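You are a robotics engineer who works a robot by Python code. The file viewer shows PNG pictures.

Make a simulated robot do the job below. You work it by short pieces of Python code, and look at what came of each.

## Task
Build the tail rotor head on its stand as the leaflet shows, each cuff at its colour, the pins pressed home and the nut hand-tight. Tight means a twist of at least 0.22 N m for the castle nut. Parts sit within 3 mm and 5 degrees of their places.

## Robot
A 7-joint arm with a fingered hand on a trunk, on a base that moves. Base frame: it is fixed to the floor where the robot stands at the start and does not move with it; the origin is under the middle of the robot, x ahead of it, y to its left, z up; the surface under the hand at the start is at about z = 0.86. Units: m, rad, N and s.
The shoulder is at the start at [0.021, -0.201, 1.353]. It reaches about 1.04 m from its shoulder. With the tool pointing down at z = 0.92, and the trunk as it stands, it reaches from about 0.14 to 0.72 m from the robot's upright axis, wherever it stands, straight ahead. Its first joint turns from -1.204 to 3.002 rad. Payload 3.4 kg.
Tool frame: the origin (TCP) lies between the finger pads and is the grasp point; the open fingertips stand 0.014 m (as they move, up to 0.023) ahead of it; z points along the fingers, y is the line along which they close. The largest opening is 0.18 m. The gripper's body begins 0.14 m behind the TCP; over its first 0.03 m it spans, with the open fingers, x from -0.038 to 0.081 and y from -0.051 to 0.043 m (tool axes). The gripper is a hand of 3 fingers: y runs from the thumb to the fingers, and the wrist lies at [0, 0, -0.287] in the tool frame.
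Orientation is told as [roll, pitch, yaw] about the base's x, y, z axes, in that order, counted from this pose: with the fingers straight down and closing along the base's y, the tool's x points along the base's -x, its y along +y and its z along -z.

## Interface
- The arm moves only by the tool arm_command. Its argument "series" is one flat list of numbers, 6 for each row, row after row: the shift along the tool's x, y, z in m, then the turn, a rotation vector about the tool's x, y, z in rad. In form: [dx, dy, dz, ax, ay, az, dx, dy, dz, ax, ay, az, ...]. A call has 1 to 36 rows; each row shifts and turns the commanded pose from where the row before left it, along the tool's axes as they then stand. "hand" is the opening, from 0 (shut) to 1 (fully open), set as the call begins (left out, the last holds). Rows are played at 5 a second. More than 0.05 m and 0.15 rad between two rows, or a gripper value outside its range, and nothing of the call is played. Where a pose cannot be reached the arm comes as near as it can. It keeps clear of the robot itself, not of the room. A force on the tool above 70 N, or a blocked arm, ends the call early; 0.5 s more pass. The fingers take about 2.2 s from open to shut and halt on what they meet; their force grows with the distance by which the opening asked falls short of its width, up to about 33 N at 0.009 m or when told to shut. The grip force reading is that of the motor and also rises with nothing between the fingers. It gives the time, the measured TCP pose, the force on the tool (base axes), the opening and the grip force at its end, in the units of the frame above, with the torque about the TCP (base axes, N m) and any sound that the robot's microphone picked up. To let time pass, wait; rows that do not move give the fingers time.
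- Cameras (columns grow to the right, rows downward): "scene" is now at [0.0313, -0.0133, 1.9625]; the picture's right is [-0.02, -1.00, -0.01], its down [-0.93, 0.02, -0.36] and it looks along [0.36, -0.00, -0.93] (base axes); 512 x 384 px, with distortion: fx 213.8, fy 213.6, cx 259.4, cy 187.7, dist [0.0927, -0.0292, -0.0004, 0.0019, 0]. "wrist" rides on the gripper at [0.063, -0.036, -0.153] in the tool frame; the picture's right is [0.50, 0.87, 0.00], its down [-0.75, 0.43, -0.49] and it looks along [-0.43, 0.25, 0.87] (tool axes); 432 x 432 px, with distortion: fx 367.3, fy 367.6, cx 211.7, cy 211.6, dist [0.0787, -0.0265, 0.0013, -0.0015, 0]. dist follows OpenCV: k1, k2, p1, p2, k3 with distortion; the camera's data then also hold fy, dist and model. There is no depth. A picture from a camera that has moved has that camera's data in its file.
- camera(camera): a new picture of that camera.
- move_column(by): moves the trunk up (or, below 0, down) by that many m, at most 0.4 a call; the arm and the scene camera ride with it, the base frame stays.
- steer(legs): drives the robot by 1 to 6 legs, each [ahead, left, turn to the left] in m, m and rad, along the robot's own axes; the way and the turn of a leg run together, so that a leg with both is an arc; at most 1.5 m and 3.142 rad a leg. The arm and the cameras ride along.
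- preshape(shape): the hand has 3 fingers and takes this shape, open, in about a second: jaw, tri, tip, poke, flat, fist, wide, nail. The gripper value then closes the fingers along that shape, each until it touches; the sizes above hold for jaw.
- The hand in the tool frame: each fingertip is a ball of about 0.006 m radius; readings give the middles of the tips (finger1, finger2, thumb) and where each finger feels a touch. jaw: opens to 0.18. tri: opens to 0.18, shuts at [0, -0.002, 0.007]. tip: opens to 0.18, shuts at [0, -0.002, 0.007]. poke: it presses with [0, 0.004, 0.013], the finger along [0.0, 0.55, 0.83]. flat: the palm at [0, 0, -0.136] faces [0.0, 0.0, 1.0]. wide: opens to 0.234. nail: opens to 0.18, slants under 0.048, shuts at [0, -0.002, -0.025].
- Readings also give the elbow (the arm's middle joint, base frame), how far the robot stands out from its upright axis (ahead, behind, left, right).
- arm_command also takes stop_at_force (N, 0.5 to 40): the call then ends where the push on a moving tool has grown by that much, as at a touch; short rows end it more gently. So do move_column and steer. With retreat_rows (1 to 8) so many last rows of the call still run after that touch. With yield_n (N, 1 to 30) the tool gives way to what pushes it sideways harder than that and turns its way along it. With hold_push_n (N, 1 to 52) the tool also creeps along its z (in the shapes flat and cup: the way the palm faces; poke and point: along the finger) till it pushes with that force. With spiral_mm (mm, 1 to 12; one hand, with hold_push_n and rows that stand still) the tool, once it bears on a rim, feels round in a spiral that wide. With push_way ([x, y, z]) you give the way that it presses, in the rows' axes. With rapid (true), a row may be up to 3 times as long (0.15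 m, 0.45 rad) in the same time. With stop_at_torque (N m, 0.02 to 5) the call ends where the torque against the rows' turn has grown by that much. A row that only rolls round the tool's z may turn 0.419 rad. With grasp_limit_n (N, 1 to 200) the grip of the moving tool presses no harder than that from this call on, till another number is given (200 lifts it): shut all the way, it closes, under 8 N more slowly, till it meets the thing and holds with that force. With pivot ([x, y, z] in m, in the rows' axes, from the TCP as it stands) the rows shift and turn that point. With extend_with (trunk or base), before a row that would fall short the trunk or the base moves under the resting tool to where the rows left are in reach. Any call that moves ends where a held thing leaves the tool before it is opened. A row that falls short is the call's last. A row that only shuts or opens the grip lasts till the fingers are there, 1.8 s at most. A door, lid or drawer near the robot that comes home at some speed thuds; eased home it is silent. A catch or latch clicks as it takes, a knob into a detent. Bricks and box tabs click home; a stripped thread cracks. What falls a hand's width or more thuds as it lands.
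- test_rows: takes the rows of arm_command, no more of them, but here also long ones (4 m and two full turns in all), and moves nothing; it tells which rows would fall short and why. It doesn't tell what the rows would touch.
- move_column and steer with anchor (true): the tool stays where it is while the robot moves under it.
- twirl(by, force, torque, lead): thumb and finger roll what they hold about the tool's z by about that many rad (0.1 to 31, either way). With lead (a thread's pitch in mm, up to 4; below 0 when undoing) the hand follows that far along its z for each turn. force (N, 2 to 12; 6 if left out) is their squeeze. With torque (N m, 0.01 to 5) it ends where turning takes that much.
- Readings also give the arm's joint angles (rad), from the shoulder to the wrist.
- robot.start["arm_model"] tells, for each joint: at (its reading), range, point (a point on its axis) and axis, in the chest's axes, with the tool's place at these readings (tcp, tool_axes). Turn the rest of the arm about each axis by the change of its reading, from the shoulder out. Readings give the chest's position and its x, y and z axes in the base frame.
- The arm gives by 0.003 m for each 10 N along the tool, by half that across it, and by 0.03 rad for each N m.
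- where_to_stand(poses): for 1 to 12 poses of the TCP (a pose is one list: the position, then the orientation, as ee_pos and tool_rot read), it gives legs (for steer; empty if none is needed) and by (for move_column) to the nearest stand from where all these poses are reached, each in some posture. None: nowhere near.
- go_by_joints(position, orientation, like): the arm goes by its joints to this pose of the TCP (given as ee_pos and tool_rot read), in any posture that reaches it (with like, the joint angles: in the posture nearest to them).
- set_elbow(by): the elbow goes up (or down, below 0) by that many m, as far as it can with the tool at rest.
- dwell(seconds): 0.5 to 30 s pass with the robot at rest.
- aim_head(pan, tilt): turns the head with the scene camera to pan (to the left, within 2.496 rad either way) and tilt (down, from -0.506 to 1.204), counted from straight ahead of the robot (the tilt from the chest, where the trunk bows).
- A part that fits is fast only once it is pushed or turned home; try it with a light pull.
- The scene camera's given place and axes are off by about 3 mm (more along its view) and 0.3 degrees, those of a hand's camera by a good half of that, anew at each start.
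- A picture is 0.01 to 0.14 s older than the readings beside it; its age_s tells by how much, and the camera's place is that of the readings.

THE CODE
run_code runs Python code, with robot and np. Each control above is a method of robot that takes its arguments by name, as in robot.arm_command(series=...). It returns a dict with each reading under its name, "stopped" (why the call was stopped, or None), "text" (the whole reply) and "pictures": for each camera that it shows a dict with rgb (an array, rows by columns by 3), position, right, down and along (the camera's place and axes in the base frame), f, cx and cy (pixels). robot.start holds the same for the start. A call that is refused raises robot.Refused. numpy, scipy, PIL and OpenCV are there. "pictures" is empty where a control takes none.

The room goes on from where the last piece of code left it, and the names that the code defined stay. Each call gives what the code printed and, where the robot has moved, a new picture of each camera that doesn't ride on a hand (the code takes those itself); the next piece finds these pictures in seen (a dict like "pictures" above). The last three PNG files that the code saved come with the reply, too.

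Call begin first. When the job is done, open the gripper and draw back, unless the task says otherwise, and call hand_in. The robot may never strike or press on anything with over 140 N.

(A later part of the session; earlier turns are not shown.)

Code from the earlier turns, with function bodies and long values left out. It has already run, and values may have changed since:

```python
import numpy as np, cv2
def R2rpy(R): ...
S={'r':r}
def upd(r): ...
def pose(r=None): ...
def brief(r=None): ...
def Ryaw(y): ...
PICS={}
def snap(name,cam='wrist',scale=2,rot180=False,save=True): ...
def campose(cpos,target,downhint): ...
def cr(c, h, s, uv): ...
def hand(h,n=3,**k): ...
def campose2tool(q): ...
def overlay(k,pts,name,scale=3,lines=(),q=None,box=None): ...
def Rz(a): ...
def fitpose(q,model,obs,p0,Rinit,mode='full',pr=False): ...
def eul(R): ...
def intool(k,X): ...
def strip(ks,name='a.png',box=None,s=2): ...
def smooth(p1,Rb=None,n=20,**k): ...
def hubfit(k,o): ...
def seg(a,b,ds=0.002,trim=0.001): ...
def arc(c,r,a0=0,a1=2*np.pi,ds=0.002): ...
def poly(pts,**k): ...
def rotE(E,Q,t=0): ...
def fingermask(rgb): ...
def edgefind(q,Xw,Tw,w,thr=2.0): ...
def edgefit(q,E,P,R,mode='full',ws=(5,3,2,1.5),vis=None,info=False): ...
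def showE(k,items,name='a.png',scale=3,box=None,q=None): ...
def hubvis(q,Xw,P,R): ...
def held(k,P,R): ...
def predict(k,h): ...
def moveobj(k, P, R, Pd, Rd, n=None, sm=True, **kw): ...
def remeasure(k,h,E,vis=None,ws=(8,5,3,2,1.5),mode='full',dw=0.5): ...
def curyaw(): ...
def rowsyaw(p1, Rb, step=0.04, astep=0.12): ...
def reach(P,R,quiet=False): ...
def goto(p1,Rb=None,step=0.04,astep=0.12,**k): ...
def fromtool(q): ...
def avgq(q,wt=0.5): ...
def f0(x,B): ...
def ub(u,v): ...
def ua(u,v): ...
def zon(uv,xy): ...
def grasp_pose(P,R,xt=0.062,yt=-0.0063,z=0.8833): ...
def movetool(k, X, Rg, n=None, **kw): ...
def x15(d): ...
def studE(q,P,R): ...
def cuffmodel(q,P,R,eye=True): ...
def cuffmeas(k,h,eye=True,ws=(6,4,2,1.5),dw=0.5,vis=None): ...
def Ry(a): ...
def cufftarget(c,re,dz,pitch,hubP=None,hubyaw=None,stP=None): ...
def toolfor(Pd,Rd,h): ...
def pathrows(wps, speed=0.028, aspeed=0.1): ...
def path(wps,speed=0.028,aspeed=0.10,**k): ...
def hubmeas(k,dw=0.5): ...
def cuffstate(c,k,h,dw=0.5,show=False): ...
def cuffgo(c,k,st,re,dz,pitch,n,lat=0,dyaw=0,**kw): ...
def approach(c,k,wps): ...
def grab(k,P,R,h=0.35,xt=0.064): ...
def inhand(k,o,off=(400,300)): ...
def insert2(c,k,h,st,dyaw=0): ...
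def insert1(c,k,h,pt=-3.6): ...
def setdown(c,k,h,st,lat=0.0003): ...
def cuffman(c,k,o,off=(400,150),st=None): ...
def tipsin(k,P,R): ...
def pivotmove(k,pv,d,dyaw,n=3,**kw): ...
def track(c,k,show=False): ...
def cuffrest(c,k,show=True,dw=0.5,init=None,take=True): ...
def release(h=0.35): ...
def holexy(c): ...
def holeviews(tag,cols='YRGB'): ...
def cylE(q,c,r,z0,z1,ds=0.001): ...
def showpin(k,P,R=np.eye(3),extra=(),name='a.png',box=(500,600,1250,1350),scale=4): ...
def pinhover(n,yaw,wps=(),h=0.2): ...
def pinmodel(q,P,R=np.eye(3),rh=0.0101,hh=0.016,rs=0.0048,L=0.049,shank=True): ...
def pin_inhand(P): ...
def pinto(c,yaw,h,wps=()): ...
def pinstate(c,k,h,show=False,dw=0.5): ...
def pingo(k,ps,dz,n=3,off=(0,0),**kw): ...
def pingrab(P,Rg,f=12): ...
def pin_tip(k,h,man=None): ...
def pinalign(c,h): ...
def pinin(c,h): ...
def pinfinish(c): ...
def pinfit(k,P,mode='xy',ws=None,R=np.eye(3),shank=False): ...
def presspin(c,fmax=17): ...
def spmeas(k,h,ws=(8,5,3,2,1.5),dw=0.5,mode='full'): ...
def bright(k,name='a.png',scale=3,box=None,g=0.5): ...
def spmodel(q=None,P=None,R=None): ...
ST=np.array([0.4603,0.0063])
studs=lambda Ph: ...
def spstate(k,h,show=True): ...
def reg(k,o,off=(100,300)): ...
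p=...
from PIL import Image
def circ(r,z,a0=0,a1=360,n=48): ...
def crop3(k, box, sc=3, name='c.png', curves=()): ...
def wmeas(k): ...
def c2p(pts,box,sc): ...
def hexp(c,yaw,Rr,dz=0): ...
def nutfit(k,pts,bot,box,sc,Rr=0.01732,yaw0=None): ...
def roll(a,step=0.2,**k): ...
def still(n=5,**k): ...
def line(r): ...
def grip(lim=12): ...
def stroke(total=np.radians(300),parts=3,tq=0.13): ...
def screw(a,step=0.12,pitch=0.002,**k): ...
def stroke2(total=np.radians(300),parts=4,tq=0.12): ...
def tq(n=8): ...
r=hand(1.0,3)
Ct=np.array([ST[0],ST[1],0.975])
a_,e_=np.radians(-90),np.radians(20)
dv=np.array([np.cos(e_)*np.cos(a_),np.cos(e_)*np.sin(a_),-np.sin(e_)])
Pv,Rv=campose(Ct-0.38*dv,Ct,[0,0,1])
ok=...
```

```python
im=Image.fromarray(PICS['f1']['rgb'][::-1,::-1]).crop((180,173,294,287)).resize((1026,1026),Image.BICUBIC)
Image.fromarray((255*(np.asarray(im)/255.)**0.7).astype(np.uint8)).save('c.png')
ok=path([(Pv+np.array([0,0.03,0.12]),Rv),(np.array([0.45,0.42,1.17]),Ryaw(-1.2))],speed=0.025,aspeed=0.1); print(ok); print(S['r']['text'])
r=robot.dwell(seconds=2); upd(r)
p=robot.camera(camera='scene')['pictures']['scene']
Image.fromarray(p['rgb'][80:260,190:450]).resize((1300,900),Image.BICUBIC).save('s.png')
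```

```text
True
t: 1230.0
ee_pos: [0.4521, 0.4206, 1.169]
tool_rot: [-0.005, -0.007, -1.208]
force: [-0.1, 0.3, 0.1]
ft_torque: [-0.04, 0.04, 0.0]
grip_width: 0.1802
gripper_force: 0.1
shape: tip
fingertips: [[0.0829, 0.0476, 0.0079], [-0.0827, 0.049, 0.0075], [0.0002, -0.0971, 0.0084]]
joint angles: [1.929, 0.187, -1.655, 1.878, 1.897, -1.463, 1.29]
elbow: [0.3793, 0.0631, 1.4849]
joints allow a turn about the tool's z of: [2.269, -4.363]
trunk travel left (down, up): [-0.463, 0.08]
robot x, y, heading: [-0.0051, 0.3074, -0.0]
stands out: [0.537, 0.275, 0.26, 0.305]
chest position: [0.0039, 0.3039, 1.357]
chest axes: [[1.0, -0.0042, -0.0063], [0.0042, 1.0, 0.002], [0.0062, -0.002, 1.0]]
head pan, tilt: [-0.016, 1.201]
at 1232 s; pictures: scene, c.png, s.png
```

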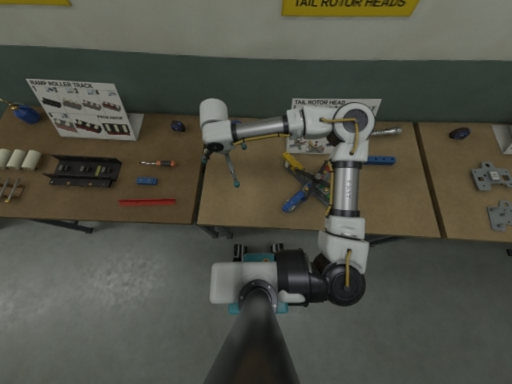

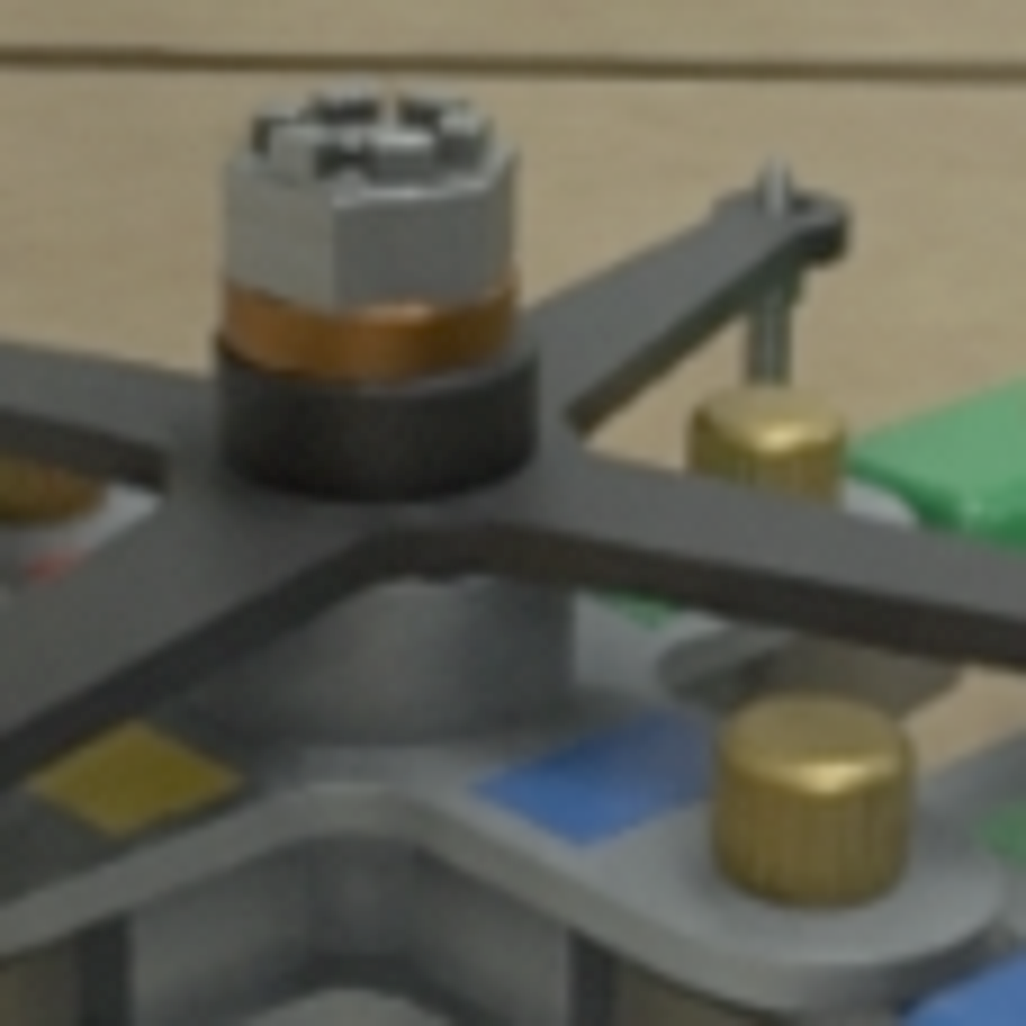

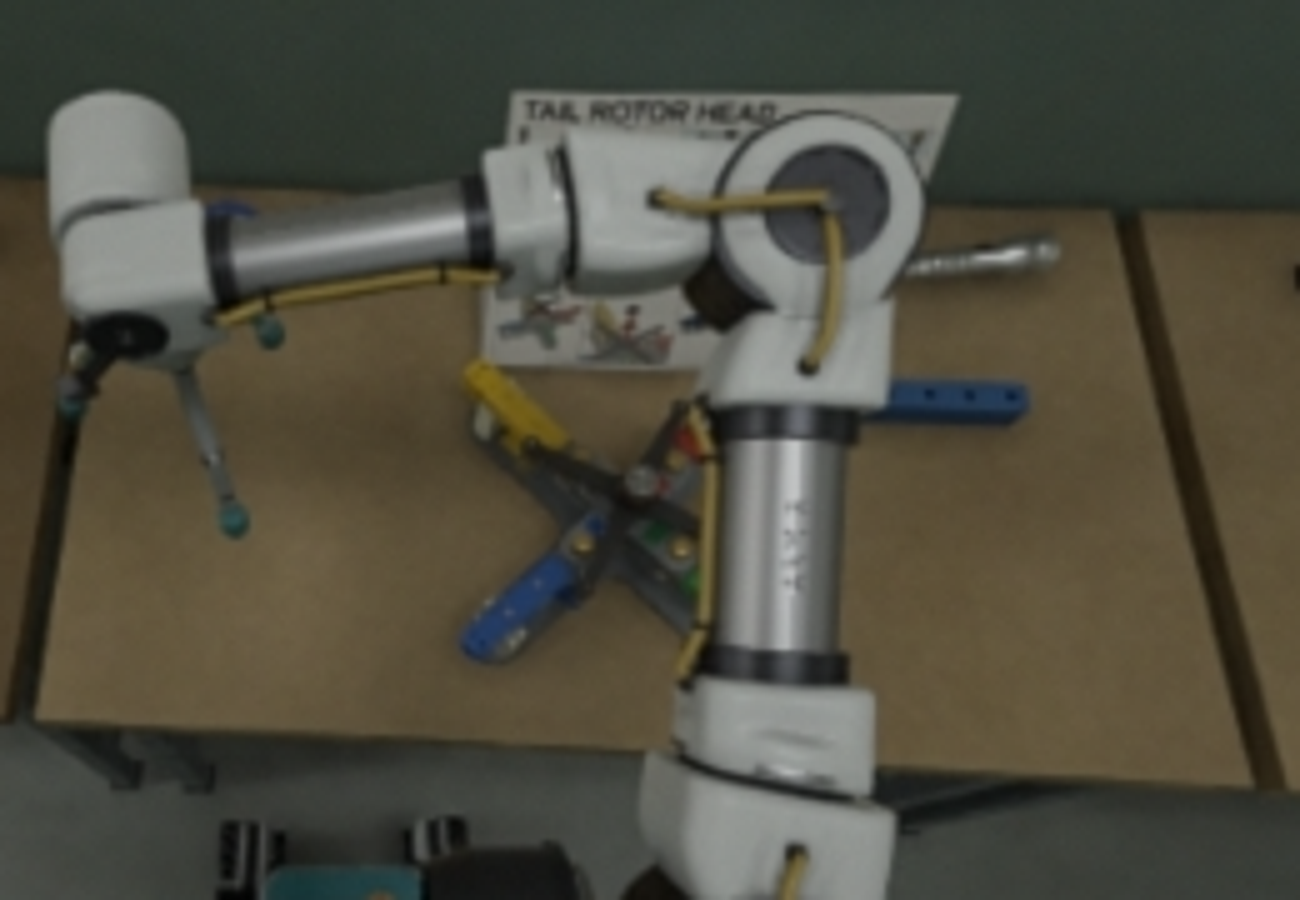

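Request:
hand_in()

```text
Handed in.
```

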